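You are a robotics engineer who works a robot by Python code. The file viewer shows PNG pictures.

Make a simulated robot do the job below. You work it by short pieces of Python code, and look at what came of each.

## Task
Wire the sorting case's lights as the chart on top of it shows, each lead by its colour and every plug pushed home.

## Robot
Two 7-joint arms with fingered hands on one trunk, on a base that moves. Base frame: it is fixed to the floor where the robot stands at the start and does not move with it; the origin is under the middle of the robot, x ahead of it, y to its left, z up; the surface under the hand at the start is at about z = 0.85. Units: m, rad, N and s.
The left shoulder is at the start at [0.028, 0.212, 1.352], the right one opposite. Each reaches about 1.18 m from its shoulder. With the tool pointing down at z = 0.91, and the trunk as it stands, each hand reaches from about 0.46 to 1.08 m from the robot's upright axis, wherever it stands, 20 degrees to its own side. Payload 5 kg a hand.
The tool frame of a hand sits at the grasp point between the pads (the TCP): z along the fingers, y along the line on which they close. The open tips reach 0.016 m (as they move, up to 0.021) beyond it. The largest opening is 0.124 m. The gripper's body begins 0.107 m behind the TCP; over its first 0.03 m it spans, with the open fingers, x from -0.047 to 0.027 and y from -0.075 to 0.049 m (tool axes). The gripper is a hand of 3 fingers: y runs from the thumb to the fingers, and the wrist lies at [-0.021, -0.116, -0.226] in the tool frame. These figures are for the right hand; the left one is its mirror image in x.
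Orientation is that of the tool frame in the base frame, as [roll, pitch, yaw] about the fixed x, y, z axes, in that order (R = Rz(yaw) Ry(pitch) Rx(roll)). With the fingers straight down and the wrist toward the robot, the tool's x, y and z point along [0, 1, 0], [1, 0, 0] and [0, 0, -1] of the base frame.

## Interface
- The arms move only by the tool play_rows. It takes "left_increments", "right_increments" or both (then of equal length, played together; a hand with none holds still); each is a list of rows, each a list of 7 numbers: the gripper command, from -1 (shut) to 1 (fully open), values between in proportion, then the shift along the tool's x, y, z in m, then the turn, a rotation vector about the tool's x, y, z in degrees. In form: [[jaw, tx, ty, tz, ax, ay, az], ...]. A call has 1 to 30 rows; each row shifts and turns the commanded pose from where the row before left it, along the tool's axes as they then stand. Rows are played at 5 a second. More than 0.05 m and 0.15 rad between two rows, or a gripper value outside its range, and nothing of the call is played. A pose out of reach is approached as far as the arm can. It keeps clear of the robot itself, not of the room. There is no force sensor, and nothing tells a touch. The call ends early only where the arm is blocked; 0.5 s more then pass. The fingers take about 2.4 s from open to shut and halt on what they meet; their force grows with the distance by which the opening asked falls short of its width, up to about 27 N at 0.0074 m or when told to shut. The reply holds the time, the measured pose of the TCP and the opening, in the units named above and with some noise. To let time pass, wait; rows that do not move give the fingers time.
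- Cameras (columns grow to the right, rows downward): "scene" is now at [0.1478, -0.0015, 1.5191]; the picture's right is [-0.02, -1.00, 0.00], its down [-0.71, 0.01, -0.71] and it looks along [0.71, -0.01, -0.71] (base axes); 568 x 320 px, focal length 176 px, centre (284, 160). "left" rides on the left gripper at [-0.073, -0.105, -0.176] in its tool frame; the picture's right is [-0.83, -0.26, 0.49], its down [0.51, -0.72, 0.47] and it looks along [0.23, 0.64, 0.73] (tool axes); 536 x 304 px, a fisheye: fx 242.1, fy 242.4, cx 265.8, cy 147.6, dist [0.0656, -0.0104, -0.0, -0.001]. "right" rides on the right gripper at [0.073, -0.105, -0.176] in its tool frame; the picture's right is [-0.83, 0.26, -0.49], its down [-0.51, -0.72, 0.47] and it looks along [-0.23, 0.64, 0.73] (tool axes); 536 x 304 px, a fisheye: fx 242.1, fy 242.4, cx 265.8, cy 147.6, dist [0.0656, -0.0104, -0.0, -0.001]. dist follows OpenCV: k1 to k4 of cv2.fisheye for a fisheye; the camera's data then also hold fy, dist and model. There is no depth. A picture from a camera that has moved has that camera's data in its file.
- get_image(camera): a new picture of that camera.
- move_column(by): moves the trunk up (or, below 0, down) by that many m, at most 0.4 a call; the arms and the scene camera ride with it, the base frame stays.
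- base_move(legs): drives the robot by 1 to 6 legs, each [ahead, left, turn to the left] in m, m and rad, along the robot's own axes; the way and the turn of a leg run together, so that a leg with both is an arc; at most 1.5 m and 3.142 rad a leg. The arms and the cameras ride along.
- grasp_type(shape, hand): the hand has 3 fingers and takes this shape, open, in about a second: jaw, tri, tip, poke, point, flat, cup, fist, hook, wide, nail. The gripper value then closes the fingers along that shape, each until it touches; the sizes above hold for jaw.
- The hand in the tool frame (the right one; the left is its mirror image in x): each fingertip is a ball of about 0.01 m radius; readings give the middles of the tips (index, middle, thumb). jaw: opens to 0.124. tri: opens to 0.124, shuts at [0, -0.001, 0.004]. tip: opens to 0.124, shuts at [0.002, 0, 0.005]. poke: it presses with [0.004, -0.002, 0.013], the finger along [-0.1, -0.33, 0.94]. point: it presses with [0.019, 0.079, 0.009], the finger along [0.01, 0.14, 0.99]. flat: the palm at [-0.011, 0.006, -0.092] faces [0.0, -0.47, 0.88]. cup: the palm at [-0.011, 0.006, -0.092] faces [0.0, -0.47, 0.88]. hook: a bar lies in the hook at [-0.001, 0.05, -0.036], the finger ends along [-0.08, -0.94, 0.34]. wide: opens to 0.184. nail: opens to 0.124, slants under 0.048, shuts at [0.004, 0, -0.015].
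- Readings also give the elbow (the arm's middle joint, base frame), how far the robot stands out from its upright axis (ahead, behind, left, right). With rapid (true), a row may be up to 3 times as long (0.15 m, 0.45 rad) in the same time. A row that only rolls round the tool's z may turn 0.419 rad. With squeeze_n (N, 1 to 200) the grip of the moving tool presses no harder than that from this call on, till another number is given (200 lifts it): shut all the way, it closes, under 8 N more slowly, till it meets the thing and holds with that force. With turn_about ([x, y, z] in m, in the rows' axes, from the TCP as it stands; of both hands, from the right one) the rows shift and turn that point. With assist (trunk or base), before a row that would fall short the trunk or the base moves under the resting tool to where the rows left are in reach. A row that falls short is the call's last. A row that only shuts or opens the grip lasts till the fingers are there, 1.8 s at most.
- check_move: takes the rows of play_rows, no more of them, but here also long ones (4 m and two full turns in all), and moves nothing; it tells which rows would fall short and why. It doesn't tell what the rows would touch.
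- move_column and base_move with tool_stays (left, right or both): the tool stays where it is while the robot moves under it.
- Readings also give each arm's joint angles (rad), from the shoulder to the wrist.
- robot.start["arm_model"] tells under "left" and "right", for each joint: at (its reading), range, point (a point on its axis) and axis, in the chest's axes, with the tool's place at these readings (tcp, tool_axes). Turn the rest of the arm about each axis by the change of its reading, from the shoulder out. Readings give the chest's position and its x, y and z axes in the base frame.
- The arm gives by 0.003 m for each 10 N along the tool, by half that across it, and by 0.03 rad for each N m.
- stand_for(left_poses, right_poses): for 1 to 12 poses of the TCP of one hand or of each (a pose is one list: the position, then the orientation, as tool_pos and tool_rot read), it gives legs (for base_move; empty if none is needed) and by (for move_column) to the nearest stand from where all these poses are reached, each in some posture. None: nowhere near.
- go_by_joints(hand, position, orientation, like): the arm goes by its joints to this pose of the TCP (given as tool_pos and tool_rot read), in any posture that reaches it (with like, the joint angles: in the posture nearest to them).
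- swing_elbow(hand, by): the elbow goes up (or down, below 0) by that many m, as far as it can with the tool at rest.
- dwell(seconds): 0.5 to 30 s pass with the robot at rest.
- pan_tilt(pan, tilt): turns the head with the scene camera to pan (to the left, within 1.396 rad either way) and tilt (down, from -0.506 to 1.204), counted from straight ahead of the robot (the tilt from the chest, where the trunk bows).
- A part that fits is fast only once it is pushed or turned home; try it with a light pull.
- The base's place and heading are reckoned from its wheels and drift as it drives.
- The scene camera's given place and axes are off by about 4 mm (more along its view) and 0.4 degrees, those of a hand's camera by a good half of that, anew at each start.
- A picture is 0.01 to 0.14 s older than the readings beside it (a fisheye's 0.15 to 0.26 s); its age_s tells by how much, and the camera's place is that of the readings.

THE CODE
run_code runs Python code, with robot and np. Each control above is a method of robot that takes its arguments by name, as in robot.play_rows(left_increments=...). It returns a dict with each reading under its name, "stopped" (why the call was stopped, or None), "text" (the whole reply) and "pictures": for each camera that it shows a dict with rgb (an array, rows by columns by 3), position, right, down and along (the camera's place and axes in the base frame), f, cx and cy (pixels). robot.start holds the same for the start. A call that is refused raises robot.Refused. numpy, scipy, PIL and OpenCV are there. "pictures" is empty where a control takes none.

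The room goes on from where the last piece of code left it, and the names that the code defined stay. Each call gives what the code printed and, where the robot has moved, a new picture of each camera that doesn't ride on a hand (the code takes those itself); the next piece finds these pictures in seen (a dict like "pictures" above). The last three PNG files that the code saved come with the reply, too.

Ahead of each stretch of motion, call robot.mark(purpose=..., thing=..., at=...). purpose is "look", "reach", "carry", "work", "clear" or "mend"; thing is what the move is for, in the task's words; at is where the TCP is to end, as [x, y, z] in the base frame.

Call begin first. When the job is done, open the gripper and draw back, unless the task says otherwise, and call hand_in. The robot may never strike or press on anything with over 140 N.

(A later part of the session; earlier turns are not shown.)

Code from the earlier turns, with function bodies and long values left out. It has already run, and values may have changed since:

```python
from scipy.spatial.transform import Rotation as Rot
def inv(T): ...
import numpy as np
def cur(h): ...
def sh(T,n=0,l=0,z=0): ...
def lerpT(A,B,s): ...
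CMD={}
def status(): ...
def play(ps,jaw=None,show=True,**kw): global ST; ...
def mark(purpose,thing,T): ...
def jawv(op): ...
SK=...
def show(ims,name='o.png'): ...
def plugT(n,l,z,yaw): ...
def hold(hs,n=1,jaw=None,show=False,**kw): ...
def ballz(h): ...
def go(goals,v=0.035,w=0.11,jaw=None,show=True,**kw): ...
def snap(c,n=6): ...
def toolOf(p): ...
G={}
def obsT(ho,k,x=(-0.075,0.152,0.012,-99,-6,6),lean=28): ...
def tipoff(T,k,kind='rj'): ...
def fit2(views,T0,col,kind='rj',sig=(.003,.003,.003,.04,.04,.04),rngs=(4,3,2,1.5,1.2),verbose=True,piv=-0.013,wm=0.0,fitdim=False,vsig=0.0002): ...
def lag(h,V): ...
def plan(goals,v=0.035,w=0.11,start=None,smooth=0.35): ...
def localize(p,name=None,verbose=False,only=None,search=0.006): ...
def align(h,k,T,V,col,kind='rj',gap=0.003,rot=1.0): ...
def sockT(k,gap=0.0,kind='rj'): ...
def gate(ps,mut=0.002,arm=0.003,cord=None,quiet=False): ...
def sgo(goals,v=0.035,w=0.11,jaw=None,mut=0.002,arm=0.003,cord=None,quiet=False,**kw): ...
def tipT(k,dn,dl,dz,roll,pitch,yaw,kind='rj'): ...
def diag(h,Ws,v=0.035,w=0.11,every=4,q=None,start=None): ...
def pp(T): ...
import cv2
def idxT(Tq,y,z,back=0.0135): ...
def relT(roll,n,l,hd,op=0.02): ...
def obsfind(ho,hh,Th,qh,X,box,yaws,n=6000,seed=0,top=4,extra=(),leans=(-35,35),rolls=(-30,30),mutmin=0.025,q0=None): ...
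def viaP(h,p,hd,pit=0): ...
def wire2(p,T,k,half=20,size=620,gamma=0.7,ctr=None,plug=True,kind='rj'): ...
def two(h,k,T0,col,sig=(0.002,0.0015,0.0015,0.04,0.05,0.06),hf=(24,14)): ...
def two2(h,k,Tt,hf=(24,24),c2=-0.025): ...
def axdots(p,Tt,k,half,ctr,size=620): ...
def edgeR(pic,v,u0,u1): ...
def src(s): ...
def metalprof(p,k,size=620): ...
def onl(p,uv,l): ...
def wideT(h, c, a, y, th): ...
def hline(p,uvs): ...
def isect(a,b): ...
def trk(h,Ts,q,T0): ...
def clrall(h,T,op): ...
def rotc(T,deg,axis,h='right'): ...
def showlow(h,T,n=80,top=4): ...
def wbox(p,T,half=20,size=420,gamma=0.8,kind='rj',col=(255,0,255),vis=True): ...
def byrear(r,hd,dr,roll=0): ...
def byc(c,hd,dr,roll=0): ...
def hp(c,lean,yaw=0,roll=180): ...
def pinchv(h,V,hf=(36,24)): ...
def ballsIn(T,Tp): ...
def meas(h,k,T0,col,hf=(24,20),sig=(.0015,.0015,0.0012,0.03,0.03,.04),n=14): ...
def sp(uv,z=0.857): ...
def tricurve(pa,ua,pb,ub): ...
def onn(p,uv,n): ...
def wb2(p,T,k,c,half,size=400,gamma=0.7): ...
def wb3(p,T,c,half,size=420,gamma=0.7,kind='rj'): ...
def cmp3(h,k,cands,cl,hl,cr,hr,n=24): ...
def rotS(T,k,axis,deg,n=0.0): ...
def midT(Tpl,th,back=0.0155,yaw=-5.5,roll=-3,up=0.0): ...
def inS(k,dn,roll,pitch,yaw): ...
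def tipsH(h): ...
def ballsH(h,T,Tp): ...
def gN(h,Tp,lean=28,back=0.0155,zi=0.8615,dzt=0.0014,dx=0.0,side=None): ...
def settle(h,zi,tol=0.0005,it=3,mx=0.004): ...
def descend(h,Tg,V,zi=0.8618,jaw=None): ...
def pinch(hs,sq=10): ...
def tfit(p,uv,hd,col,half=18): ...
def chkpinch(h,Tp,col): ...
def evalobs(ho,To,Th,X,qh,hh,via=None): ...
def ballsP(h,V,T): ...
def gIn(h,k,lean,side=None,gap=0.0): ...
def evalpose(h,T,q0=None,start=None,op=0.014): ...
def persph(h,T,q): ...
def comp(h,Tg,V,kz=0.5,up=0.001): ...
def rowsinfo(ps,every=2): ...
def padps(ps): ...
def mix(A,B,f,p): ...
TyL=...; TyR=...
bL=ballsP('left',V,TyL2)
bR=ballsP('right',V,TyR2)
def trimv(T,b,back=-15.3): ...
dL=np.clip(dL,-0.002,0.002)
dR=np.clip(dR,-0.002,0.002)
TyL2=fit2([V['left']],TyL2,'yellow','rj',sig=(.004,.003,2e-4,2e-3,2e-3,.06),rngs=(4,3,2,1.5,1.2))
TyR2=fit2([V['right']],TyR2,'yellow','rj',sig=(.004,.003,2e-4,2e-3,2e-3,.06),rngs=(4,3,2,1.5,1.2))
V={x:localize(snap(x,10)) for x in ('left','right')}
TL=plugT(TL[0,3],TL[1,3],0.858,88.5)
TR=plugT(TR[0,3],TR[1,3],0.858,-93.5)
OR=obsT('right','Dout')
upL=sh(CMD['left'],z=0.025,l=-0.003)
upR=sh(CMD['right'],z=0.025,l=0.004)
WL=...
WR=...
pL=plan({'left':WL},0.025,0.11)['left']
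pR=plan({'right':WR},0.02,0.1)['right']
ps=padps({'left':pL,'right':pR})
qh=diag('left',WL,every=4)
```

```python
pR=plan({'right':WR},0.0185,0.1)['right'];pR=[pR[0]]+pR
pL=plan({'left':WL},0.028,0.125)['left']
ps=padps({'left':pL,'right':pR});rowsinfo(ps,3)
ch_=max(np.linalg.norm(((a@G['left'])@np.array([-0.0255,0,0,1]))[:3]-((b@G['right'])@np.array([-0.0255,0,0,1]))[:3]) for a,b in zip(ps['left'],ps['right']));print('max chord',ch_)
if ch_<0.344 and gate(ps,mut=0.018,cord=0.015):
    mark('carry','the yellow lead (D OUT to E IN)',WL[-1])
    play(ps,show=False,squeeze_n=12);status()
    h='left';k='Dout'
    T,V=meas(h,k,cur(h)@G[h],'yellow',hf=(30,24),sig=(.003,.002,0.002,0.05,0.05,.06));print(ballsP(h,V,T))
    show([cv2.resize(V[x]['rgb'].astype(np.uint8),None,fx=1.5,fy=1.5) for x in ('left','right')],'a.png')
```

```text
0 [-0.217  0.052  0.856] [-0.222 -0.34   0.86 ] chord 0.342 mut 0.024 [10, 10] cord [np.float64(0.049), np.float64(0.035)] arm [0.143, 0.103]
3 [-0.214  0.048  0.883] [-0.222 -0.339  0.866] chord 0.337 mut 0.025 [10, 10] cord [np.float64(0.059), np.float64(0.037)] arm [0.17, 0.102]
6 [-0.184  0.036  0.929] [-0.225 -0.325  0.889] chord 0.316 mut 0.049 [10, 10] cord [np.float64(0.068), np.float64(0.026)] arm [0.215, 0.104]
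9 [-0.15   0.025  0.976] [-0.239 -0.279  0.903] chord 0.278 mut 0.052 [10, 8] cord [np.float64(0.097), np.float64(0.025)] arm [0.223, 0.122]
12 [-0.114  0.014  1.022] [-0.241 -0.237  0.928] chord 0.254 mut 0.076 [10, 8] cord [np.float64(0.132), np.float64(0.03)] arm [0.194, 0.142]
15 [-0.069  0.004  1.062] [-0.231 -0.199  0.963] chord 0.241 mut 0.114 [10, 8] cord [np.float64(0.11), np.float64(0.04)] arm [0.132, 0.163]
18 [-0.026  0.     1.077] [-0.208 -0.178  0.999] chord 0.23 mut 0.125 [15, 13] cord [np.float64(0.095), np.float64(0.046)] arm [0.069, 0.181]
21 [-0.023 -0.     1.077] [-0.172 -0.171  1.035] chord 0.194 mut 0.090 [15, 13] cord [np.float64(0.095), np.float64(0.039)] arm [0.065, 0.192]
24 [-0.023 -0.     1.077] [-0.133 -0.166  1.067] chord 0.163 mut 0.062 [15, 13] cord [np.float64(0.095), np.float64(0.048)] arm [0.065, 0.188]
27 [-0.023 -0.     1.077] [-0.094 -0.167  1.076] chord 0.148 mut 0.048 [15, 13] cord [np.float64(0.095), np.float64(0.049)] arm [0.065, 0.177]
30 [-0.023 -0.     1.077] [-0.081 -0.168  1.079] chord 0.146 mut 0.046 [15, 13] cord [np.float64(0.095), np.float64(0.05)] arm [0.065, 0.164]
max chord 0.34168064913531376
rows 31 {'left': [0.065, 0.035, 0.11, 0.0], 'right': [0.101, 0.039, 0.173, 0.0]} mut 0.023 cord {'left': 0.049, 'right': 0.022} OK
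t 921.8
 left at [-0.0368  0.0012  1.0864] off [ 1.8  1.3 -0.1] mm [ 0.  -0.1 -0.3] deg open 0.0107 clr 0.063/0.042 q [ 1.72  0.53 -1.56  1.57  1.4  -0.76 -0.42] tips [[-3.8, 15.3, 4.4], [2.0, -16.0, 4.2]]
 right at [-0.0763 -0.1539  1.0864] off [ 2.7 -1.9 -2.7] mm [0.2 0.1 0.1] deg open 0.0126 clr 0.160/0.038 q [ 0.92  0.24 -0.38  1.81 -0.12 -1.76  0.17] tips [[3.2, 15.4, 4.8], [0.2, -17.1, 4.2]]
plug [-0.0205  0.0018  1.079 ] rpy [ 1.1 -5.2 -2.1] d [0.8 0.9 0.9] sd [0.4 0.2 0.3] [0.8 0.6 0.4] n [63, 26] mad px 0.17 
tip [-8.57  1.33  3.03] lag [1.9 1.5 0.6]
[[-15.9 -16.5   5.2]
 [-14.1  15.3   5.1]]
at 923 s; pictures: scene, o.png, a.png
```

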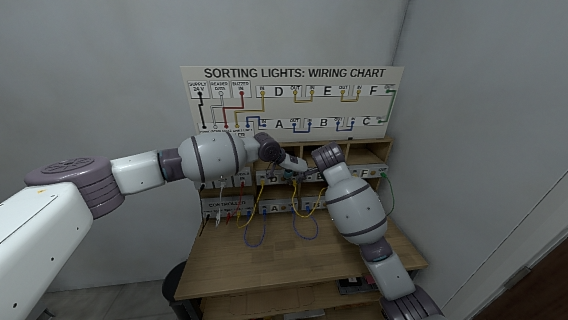

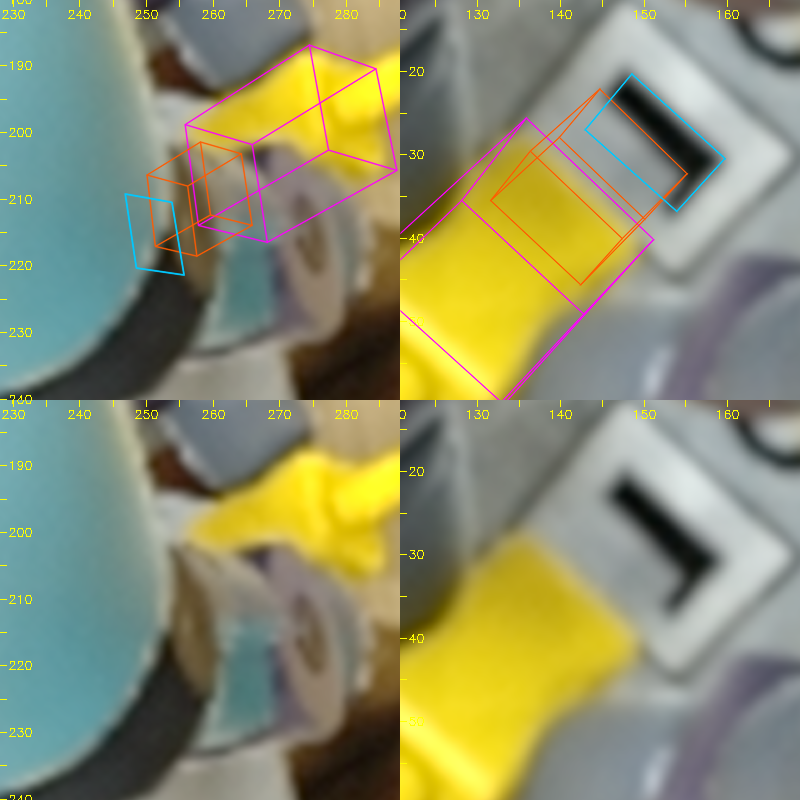

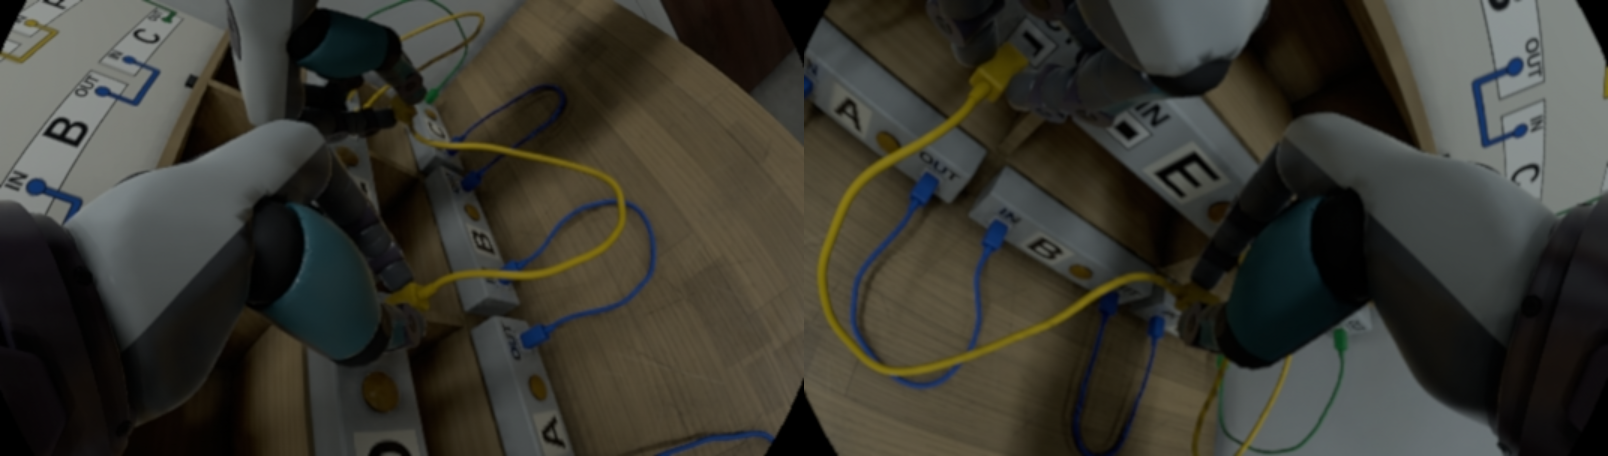

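```python
V=cmp3(h,k,[(-8.57,1.33,3.03,1.1,-5.2,-2.1),(-8.6,1.7,1.6,1.1,-2.5,-1.0),(-7.6,1.7,0.8,1.1,-2.5,-1.0)],(272,203),20,(135,46),32)
```

```text
lag [1.9 1.5 0.6]
at 923 s; pictures: o.png
```

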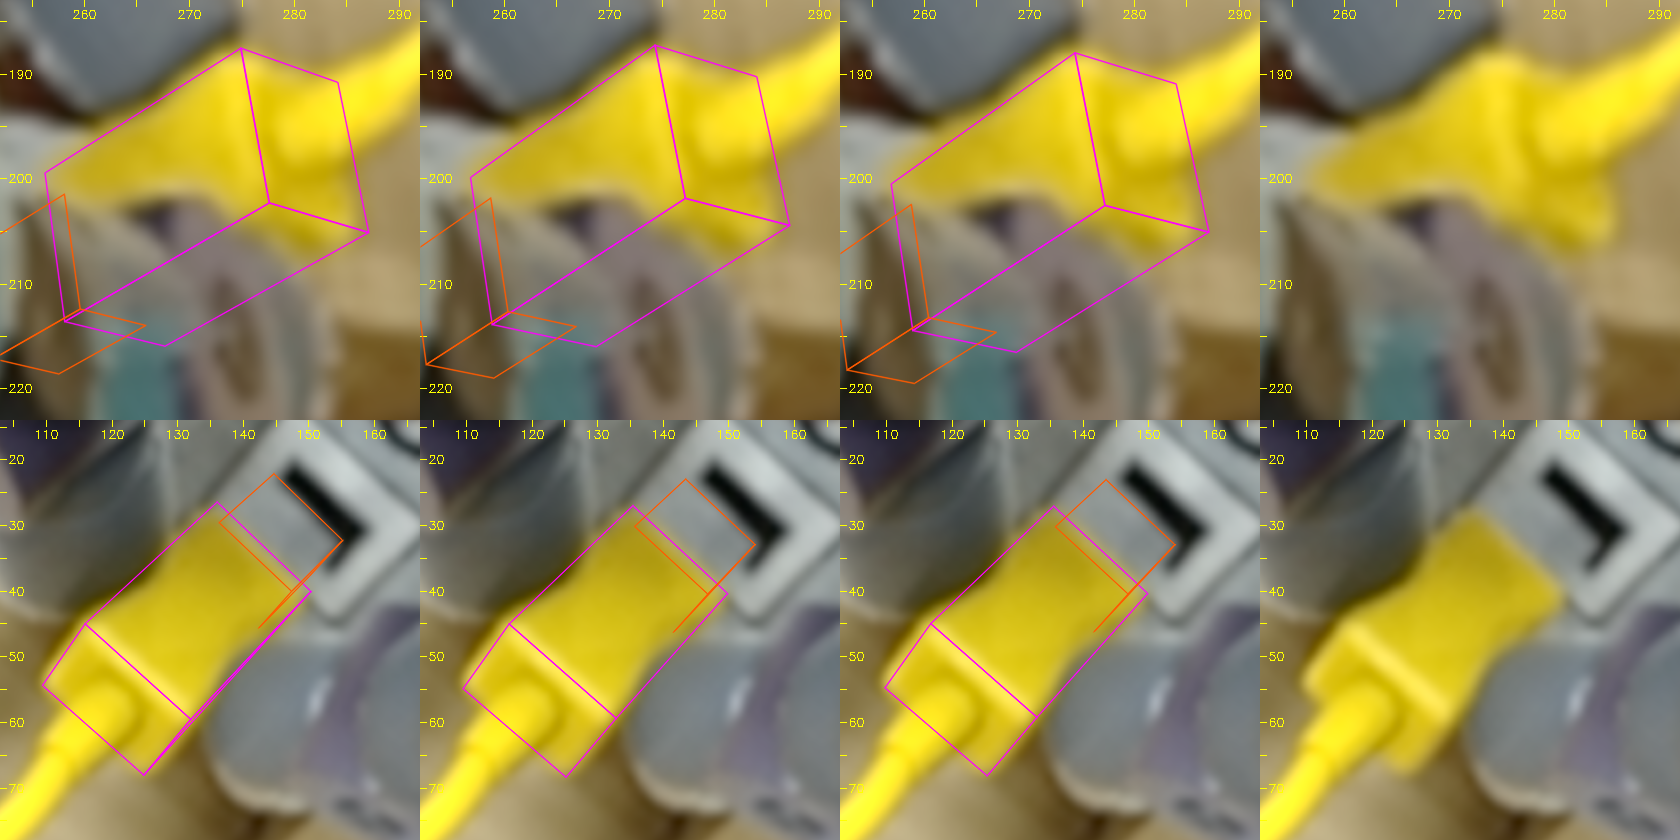

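```python
T=tipT(k,-8.1,1.7,1.4,1.1,-2.5,-1.0)
align(h,k,T,V,'yellow',gap=0.003)
status()
V={x:localize(snap(x,10)) for x in ('left','right')};Tp=toolOf(V[h])@G[h];e=tipoff(Tp,k,'rj');print(e)
V=cmp3(h,k,[(e[0],e[1],e[2],0,0,0),(e[0]-1,e[1],e[2]+0.8,0,0,0),(e[0]+1,e[1],e[2]-0.8,0,0,0)],(272,203),20,(140,42),28)
```

```text
t 924.5
 left at [-0.0296 -0.0002  1.0866] off [3.5 1.9 0.1] mm [-0.  -0.2 -0. ] deg open 0.0107 clr 0.049/0.035 q [ 1.71  0.52 -1.54  1.52  1.46 -0.77 -0.45] tips [[-3.8, 15.3, 4.4], [2.0, -16.0, 4.2]]
 right at [-0.0764 -0.1541  1.0863] off [ 2.6 -2.1 -2.8] mm [0.2 0.1 0.1] deg open 0.0126 clr 0.161/0.038 q [ 0.92  0.24 -0.38  1.82 -0.12 -1.76  0.17] tips [[3.2, 15.4, 4.8], [0.2, -17.1, 4.2]]
[-1.96 -0.58 -0.44]
lag [2.9 1.2 0. ]
at 928 s; pictures: scene, o.png
```

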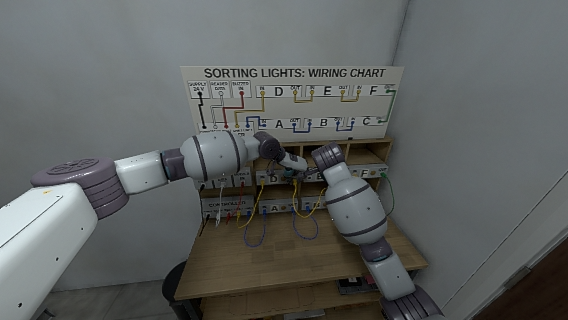

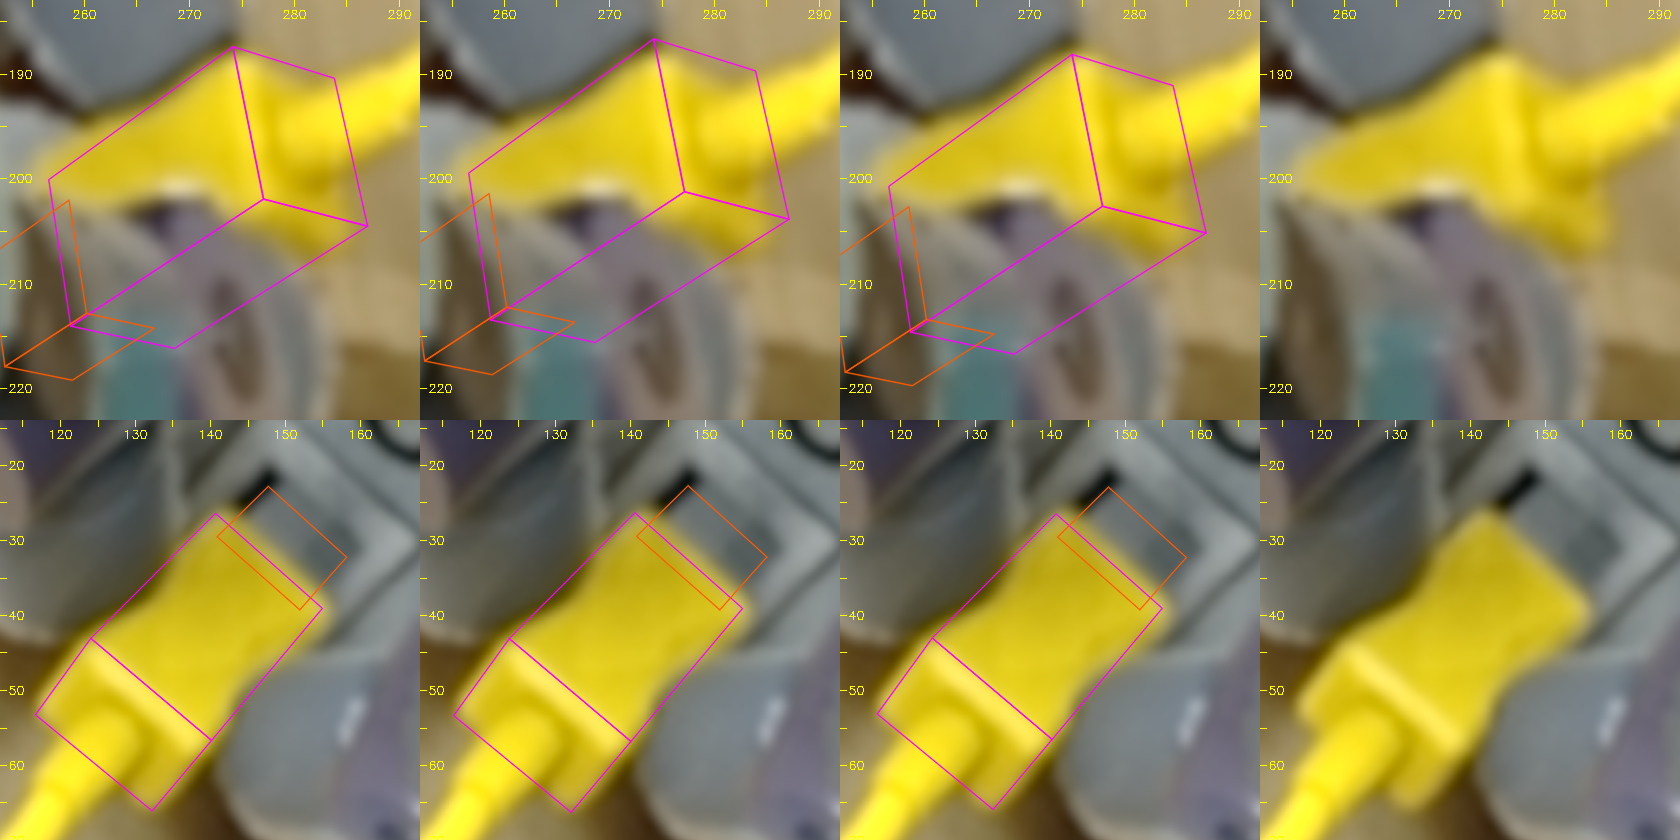

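```python
T=fit2([V['right'],V['left']],tipT(k,-1.8,-1.8,1.0,0,-4,-2.5),'yellow','rj',sig=(.0015,.0015,0.0015,0.03,0.06,.05),rngs=(2.5,2,1.5,1.2),wm=0.6);e=tipoff(T,k,'rj');r_=Rot.from_matrix(T[:3,:3]).as_euler('xyz',degrees=True);print(e,r_)
V=cmp3(h,k,[(*e,*r_),(-1.8,-1.9,1.3,0,-5,-2.5),(-0.8,-1.9,0.3,0,-5,-2.5)],(272,203),20,(141,42),28)
```

```text
plug [-0.0134 -0.0013  1.0786] rpy [ 0.6 -7.1 -2.2] d [ 0.5 -0.1  0.6] sd [0.4 0.2 0.4] [0.8 0.8 0.3] n [65, 23] mad px 0.12 
[-1.5  -1.8   3.01] [ 0.64409792 -7.09606994 -2.21232886]
lag [2.9 1.2 0. ]
at 928 s; pictures: o.png
```

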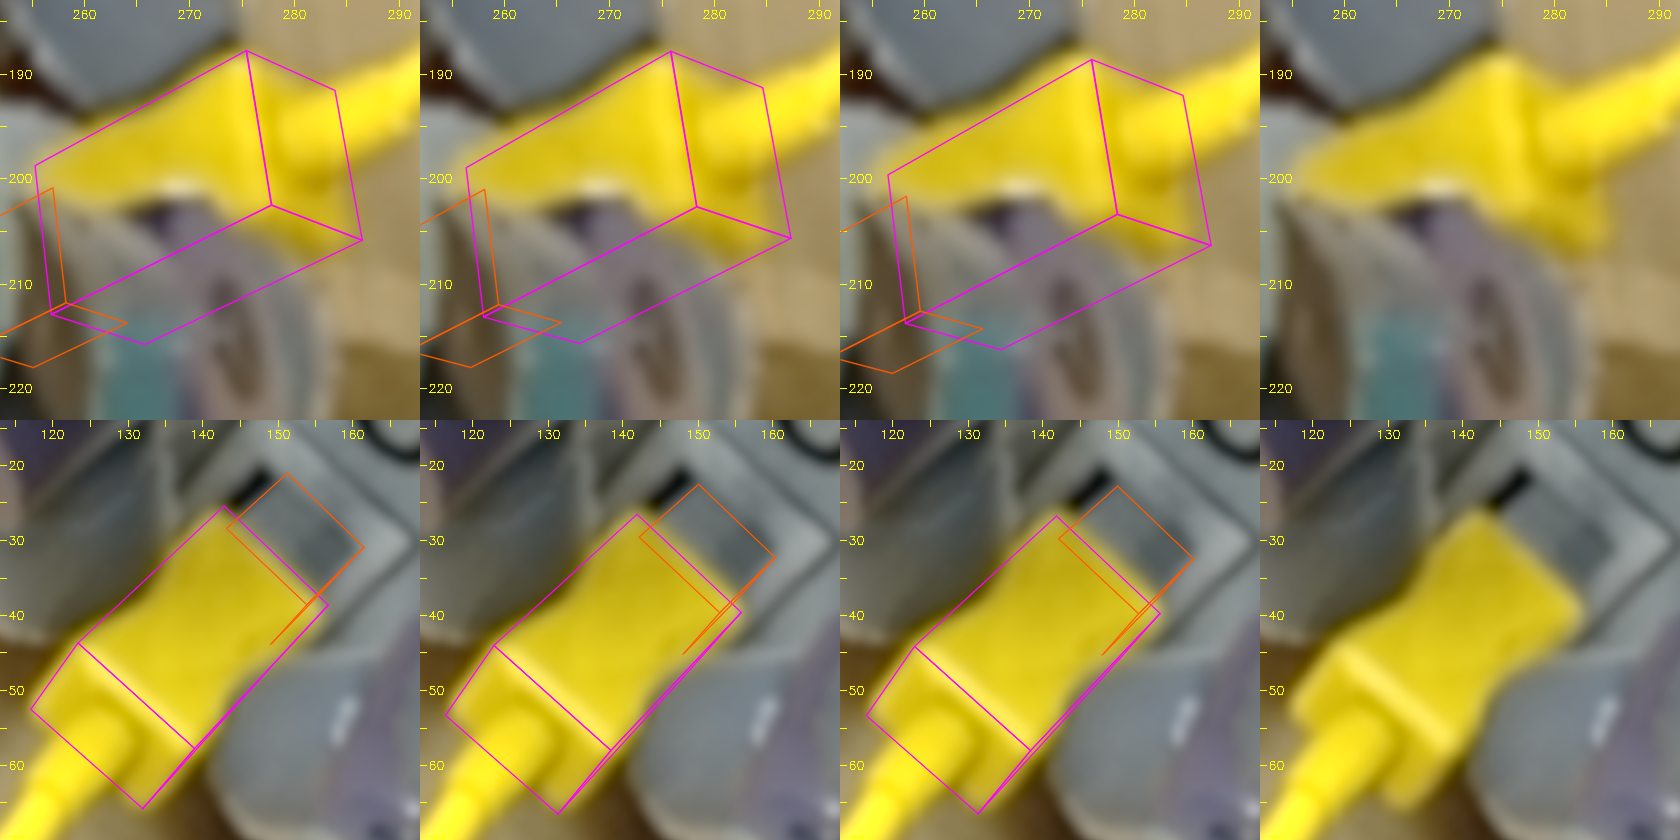

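```python
T=tipT(k,-1.5,-1.8,2.4,0.6,-6.5,-2.2);G[h]=inv(toolOf(V[h]))@T
new=tipT(k,-2.8,0,0,0,-2.5,0)@inv(T)@CMD[h];mark('carry','the yellow lead (D OUT to E IN)',new)
print(evalpose(h,sh(new,n=0.018))[1])
sgo({h:[lerpT(CMD[h],new,0.3)@np.eye(4),new]},v=0.003,w=0.025,squeeze_n=15)
status()
T,V=meas(h,k,toolOf(localize(snap(h,4)))@G[h],'yellow',hf=(22,26),sig=(.0015,.0015,0.0015,0.03,0.06,.05));print(ballsP(h,V,T))
```

```text
e 0.000 lim 0.89 arm 0.026 hand 0.002 cord y1 0.097
rows 6 {'left': [0.043, 0.038, 0.912, 0.0]} mut 0.048 cord {'left': 0.095} OK
t 929.2
 left at [-0.0312  0.0018  1.0856] off [ 2.6  3.2 -0.7] mm [-0.1  0.1  0.3] deg open 0.0125 clr 0.041/0.035 q [ 1.7   0.51 -1.53  1.49  1.51 -0.8  -0.44] tips [[-3.8, 15.3, 4.4], [1.9, -16.6, 4.0]]
 right at [-0.0766 -0.154   1.0865] off [ 2.4 -2.  -2.6] mm [0.2 0.1 0.1] deg open 0.0129 clr 0.161/0.039 q [ 0.92  0.24 -0.38  1.82 -0.12 -1.76  0.17] tips [[2.1, 14.7, 5.1], [0.6, -18.4, 2.6]]
plug [-0.0143  0.0008  1.0766] rpy [-0.4 -4.8 -1.5] d [ 1.5 -0.4  0.3] sd [0.4 0.2 0.4] [0.8 0.7 0.4] n [57, 24] mad px 0.11 
tip [-2.38  0.48  0.56] lag [ 1.9  2.9 -1. ]
[[-17.2 -15.7   5.9]
 [-16.8  16.7   5.7]]
at 930 s; pictures: scene, o.png
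```

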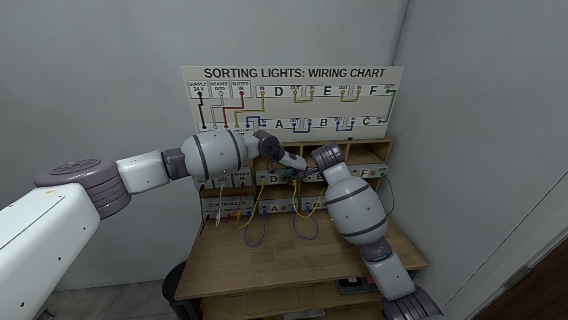

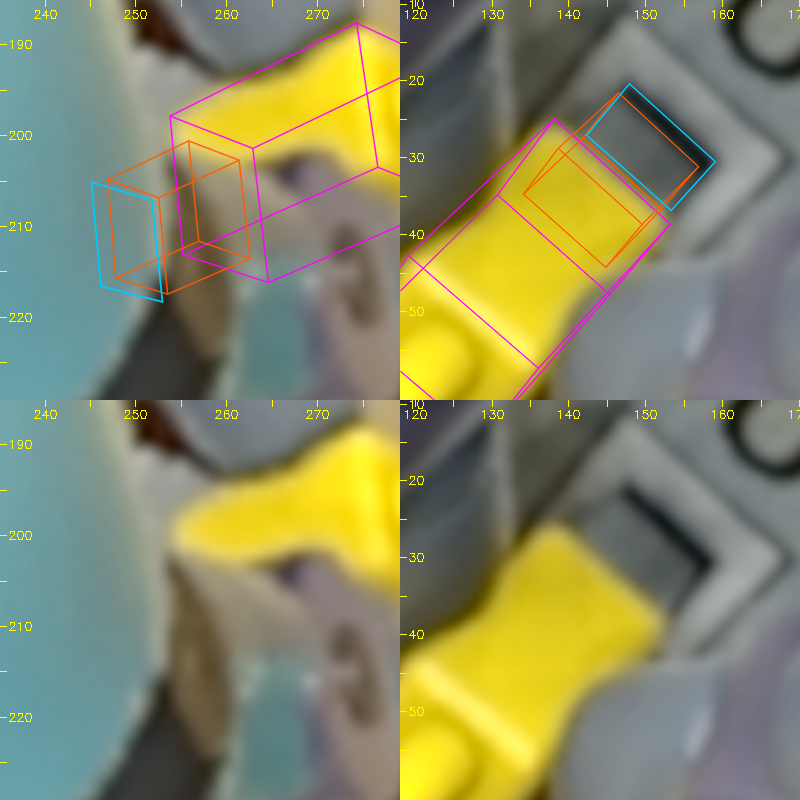

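```python
G[h]=inv(toolOf(V[h]))@T
mark('work','the yellow lead (D OUT to E IN)',sh(CMD[h],n=0.007))
go({h:[sh(CMD[h],n=0.001,l=-0.0003,z=-0.0004),sh(CMD[h],n=0.0072,l=-0.0001,z=-0.0003)]},v=0.0025,w=0.04,show=False)
status()
V={x:localize(snap(x,10)) for x in ('left','right')};Tp=toolOf(V[h])@G[h];e=tipoff(Tp,k,'rj');print(e)
V=cmp3(h,k,[(4,0,0.2,0,-3,0),(2,0,0.2,0,-3,0),(0,0,1.0,0,-7,0)],(270,203),20,(145,38),28)
```

```text
t 931.0
 left at [-0.0241 -0.0004  1.0843] off [ 2.5  1.2 -1.7] mm [-0.1 -0.   0.3] deg open 0.0120 clr 0.034/0.028 q [ 1.71  0.5  -1.54  1.47  1.53 -0.79 -0.46] tips [[-3.5, 13.8, 5.4], [1.0, -15.7, 3.8]]
 right at [-0.0768 -0.1541  1.0866] off [ 2.2 -2.1 -2.5] mm [0.2 0.1 0.1] deg open 0.0129 clr 0.161/0.038 q [ 0.92  0.24 -0.38  1.82 -0.12 -1.76  0.17] tips [[2.1, 14.7, 5.1], [-1.8, -17.9, 2.8]]
[ 5.23 -1.41 -0.01]
lag [ 2.3  1.1 -1.2]
at 931 s; pictures: scene, o.png
```

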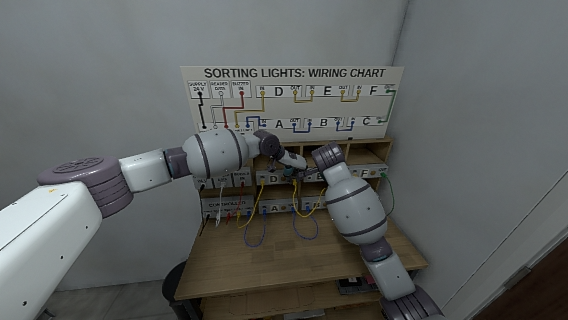

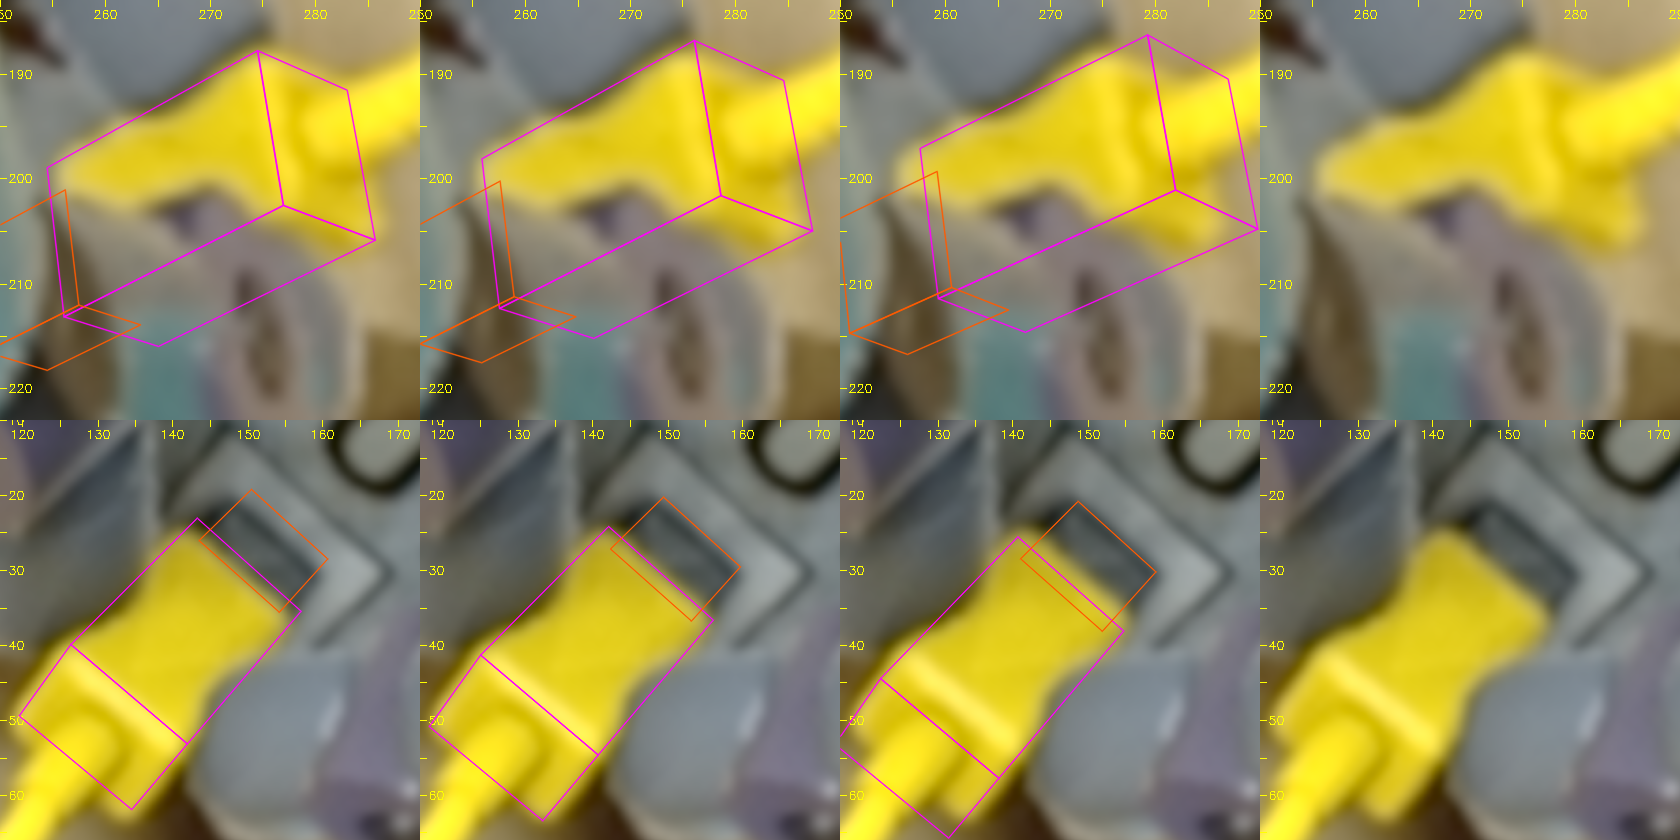

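```python
go({h:[sh(CMD[h],n=0.007,l=0.0008,z=-0.0003)]},v=0.0022,w=0.04,show=False)
status()
V=cmp3(h,k,[(8,0,0,0,-1,0),(6.5,0,0,0,-1,0),(5,0,0,0,-1,0)],(270,203),20,(145,38),28)
print(ballsP(h,V,tipT(k,6.5,0,0,0,-1,0)))
```

```text
t 932.5
 left at [-0.0208 -0.0003  1.0866] off [-1.2  0.5  0.9] mm [-0.2  0.1  0.4] deg open 0.0125 clr 0.030/0.024 q [ 1.71  0.49 -1.53  1.45  1.54 -0.8  -0.48] tips [[-2.5, 14.0, 4.0], [1.0, -15.7, 3.8]]
 right at [-0.0783 -0.154   1.0869] off [ 0.7 -2.  -2.2] mm [0.  0.1 0.1] deg open 0.0129 clr 0.162/0.040 q [ 0.92  0.24 -0.38  1.82 -0.12 -1.76  0.17] tips [[2.1, 14.7, 5.1], [-1.8, -17.9, 2.8]]
lag [-0.8  0.4  1.1]
[[-14.3 -14.7   6.6]
 [-14.7  15.2   5.7]]
at 933 s; pictures: scene, o.png
```

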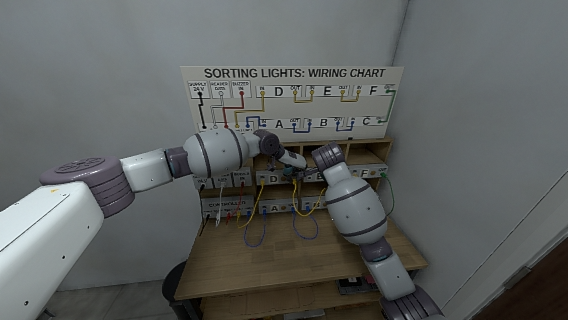

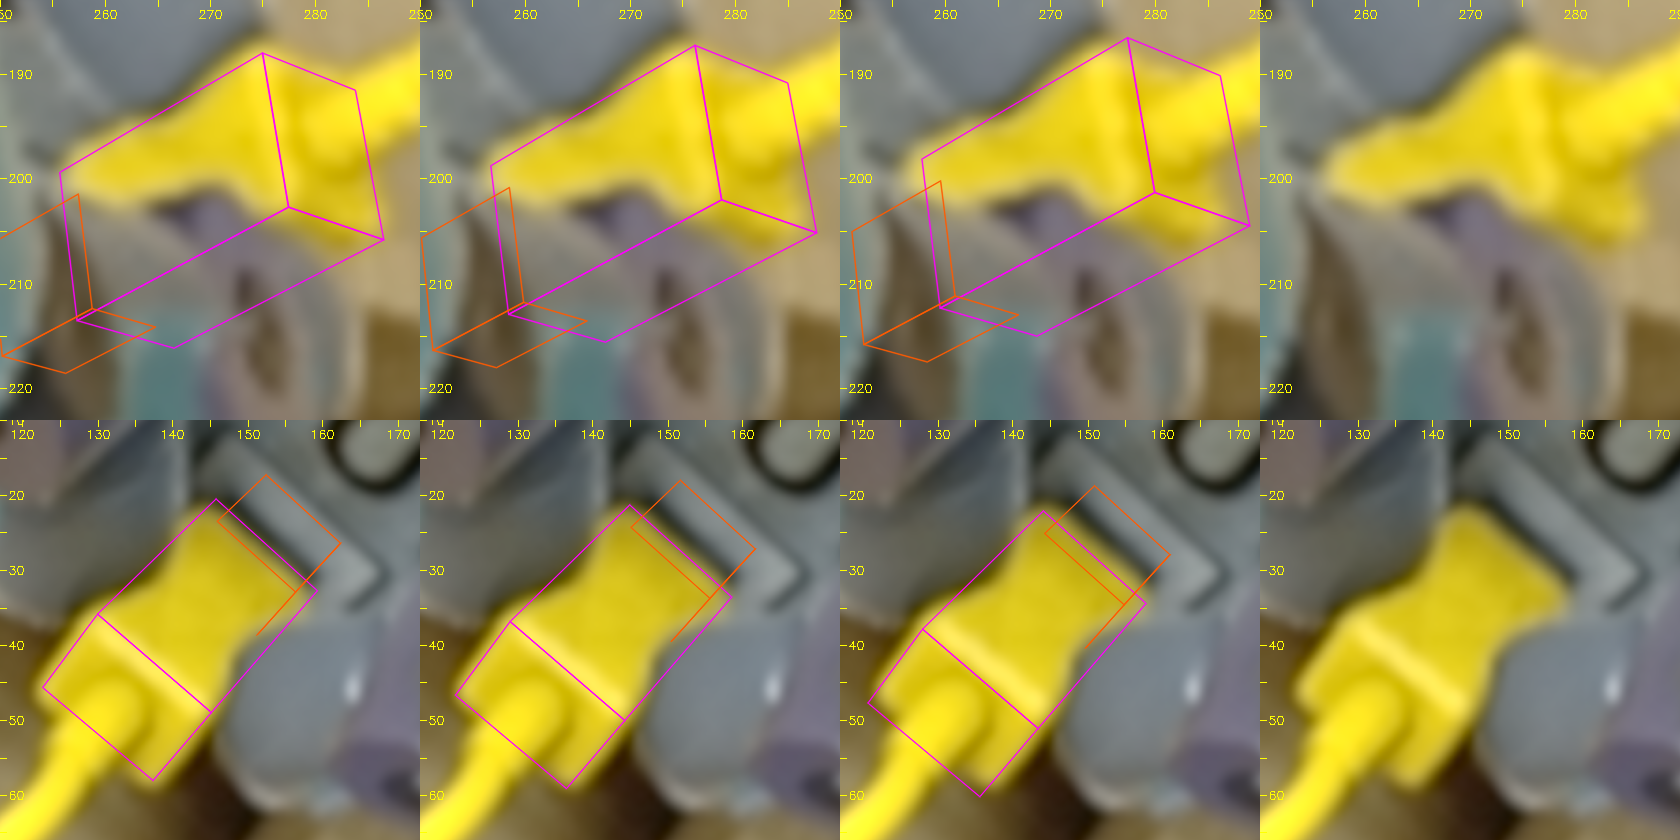

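```python
go({h:[sh(CMD[h],n=0.001,z=-0.001),sh(CMD[h],n=0.007,z=-0.0034,l=0.0008)]},v=0.003,w=0.04,show=False,squeeze_n=200)
status()
V=cmp3(h,k,[(11.8,0,0,0,0,0),(10,0,0,0,0,0),(8.5,0,0,0,0,0)],(272,203),20,(147,36),28)
print(ballsP(h,V,tipT(k,10,0,0,0,0,0)))
```

```text
t 934.0
 left at [-0.0157  0.001   1.0852] off [-3.1  1.   2.9] mm [-0.  -0.3 -0.1] deg open 0.0112 clr 0.025/0.020 q [ 1.7   0.49 -1.53  1.43  1.55 -0.8  -0.49] tips [[-4.8, 12.6, 4.4], [0.2, -15.4, 3.6]]
 right at [-0.0786 -0.1534  1.087 ] off [ 0.4 -1.4 -2.1] mm [0.  0.1 0.1] deg open 0.0129 clr 0.164/0.042 q [ 0.92  0.24 -0.38  1.82 -0.12 -1.76  0.17] tips [[2.1, 14.7, 5.1], [-1.8, -17.9, 2.8]]
lag [-3.6 -0.1  3.2]
[[-15.9 -13.3   3.8]
 [-15.1  15.1   4. ]]
at 934 s; pictures: scene, o.png
```

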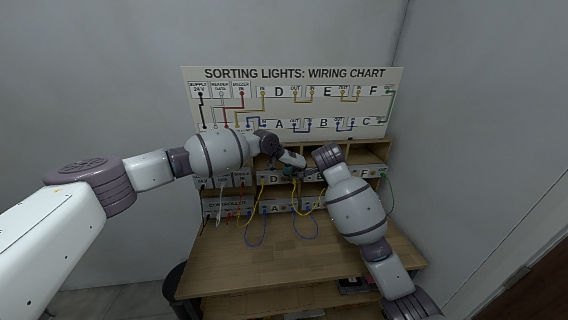

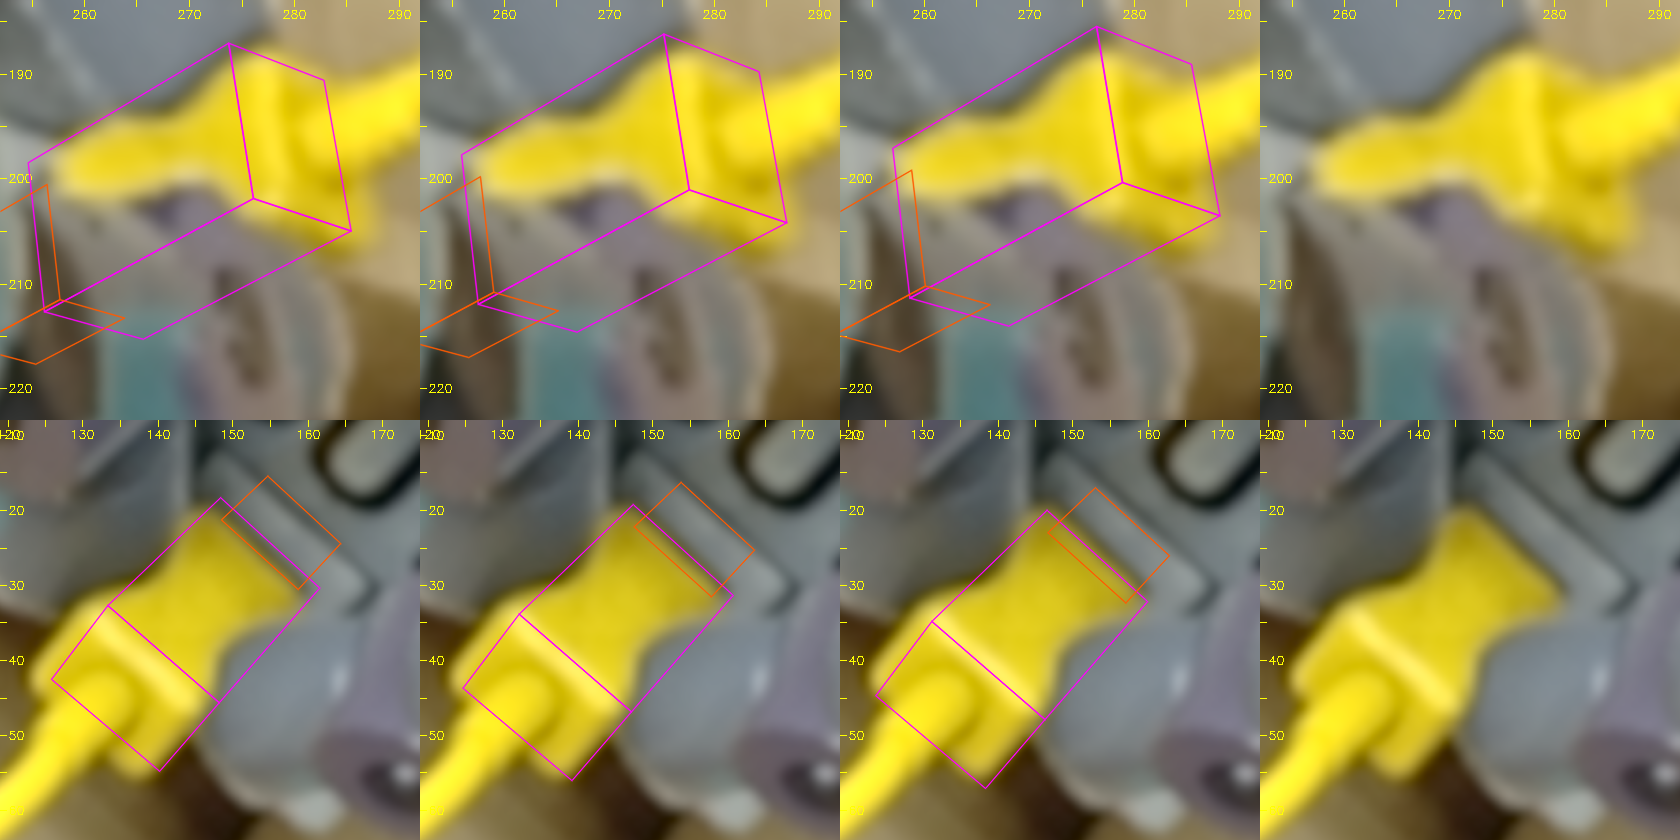

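```python
go({h:[sh(CMD[h],n=0.0082,z=-0.0026,l=0.0003)]},v=0.003,w=0.04,show=False,squeeze_n=200)
status()
V=cmp3(h,k,[(12.3,0,0,0,0,0),(11.6,0,0,0,0,0),(10.6,0,0,0,0,0)],(272,203),20,(147,36),28)
print(ballsP(h,V,tipT(k,11.8,0,0,0,0,0)))
```

```text
t 935.1
 left at [-0.0125 -0.0005  1.0859] off [-8.1 -0.8  6.2] mm [-0.  -0.2  0.1] deg open 0.0113 clr 0.022/0.016 q [ 1.7   0.48 -1.52  1.41  1.56 -0.8  -0.51] tips [[-3.6, 13.6, 3.6], [-0.6, -15.9, 4.5]]
 right at [-0.0803 -0.1546  1.088 ] off [-1.3 -2.6 -1.1] mm [-0.1  0.2  0.1] deg open 0.0129 clr 0.166/0.043 q [ 0.92  0.24 -0.38  1.82 -0.12 -1.76  0.17] tips [[2.1, 14.7, 5.1], [-1.8, -17.9, 2.8]]
lag [-8.1 -1.6  5.9]
[[-13.  -15.3   5.1]
 [-13.7  14.2   2.9]]
at 935 s; pictures: scene, o.png
```

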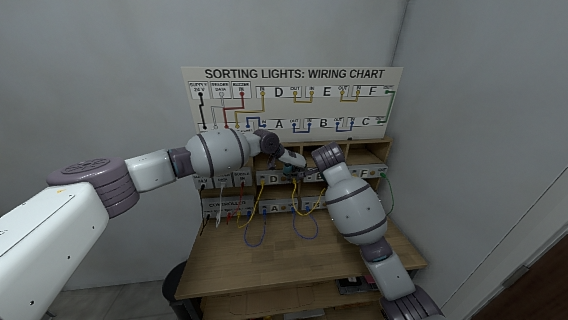

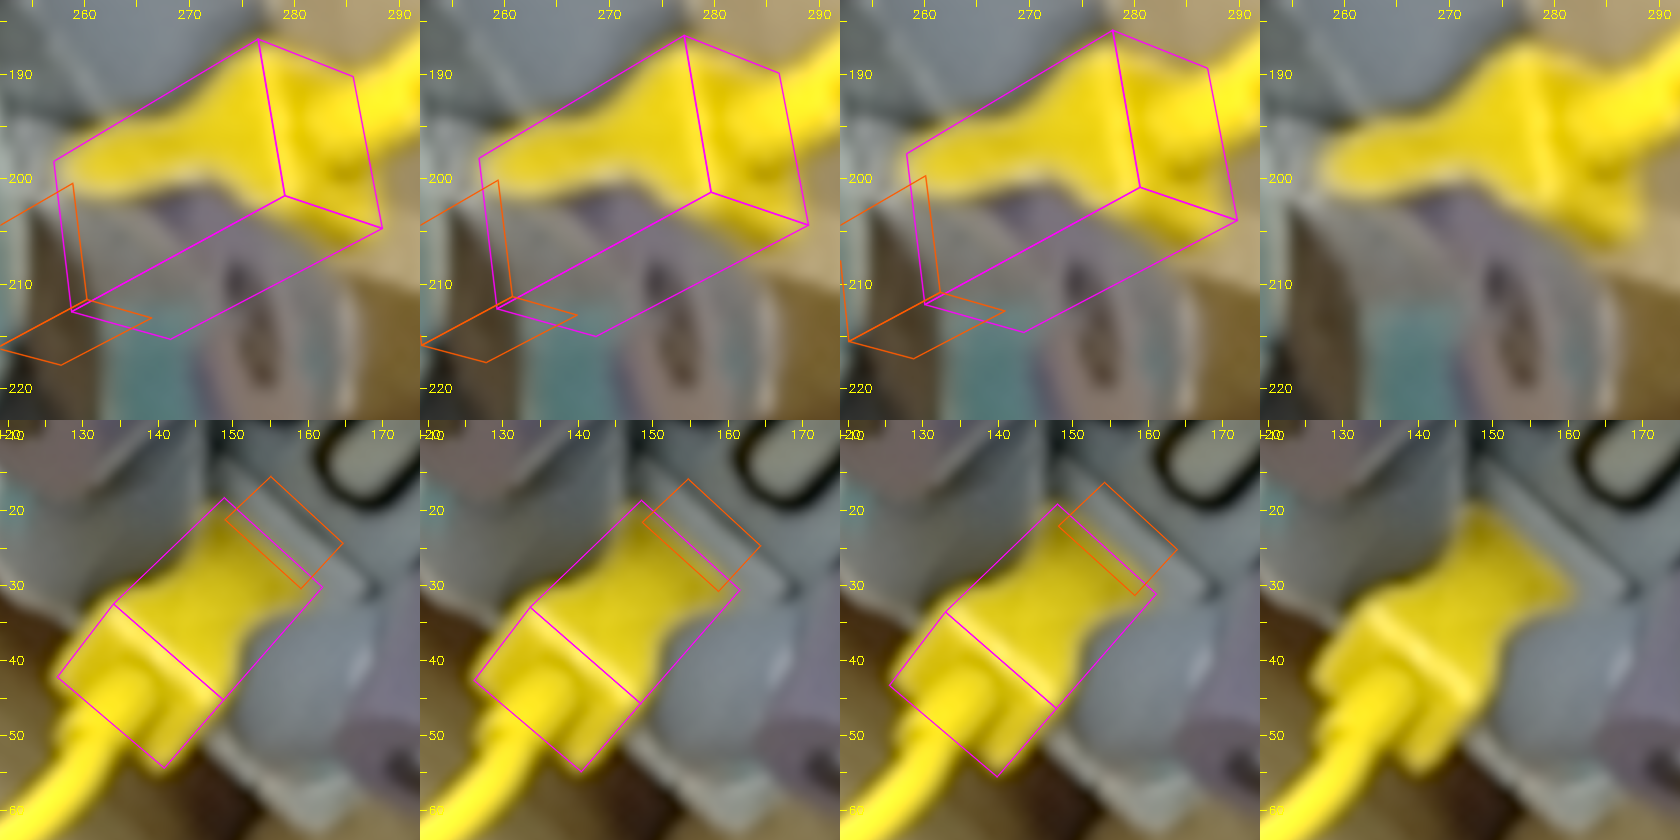

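```python
go({h:[sh(CMD[h],n=0.001,z=-0.0004)]},v=0.004,w=0.04,show=False,squeeze_n=200)
go({h:[sh(CMD[h],n=-0.0105,l=-0.0022,z=0.0066)]},v=0.005,w=0.04,show=False,squeeze_n=200)
status()
go({h:[sh(CMD[h],n=-0.0035)]},v=0.004,w=0.04,show=False,squeeze_n=200)
status();V={x:localize(snap(x,10)) for x in ('left','right')};print(lag(h,V));i0=wb3(V['right'],tipT(k,11.8,0,0,0,0,0),(147,36),28)
show([i0],'b.png')
mark('clear','the yellow lead (D OUT to E IN)',sh(CMD[h],n=-0.012,z=0.03))
hold([h],1,jaw={h:jawv(0.028)})
T,V=meas(h,k,tipT(k,11.6,0,0,0,0,0),'yellow',hf=(24,28),sig=(.003,.0006,0.0006,0.03,0.03,.03));print(ballsP(h,V,T))
Tr=fit2([V['right']],toolOf(V['right'])@G['right'],'yellow','rj',sig=(.001,.001,0.001,0.03,0.1,.05),rngs=(2.5,2,1.5,1.2),wm=0.6);print(ballsP('right',V,Tr),pp(inv(toolOf(V['right'])@G['right'])@Tr))
show([wbox(V['right'],Tr,30,500,0.7)],'a.png')
```

```text
t 936.9
 left at [-0.0123 -0.0006  1.0851] off [ 1.5  1.3 -0.8] mm [ 0.  -0.1  0.1] deg open 0.0104 clr 0.024/0.018 q [ 1.7   0.48 -1.52  1.43  1.54 -0.81 -0.48] tips [[-3.1, 12.4, 3.9], [-0.1, -15.6, 3.5]]
 right at [-0.077  -0.1535  1.088 ] off [ 2.  -1.5 -1.1] mm [0.  0.1 0.1] deg open 0.0129 clr 0.163/0.041 q [ 0.92  0.24 -0.38  1.82 -0.12 -1.77  0.17] tips [[2.1, 14.7, 5.1], [-1.8, -17.9, 2.8]]
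t 938.1
 left at [-0.0158 -0.0014  1.0846] off [ 1.6  0.5 -1.3] mm [ 0.   0.  -0.1] deg open 0.0104 clr 0.025/0.019 q [ 1.7   0.49 -1.52  1.44  1.54 -0.8  -0.48] tips [[-2.5, 14.0, 4.4], [1.0, -16.1, 4.2]]
 right at [-0.0756 -0.1538  1.0872] off [ 3.4 -1.8 -1.9] mm [ 0.1 -0.   0.1] deg open 0.0129 clr 0.162/0.040 q [ 0.92  0.24 -0.38  1.82 -0.12 -1.76  0.17] tips [[2.1, 14.7, 5.1], [-1.8, -17.9, 2.8]]
[ 2.6  0.4 -0.4]
plug [-0.0005 -0.0001  1.0767] rpy [-1.1  1.7 -0.2] d [-0.  -0.   0.1] sd [0.3 0.2 0.3] [0.8 0.6 0.4] n [87, 47] mad px 0.19 
tip [11.54 -0.12 -0.68] lag [ 2.   0.4 -0.6]
[[-12.1 -25.9   4.9]
 [-17.2  23.4   3.3]]
plug [-0.0799 -0.1695  1.0793] rpy [  2.2  -9.  -93.4] d [ 0.1 -0.4 -0.2] sd [1.  0.6 0.8] [1.7 4.2 2.5] n [13] mad px 0.13 
[[-13.6  15.8   5.6]
 [-15.4 -17.2   5.1]] (array([-0.   ,  0.   ,  0.002]), array([ -0., -10.,   4.]))
at 940 s; pictures: scene, b.png, o.png, a.png
```

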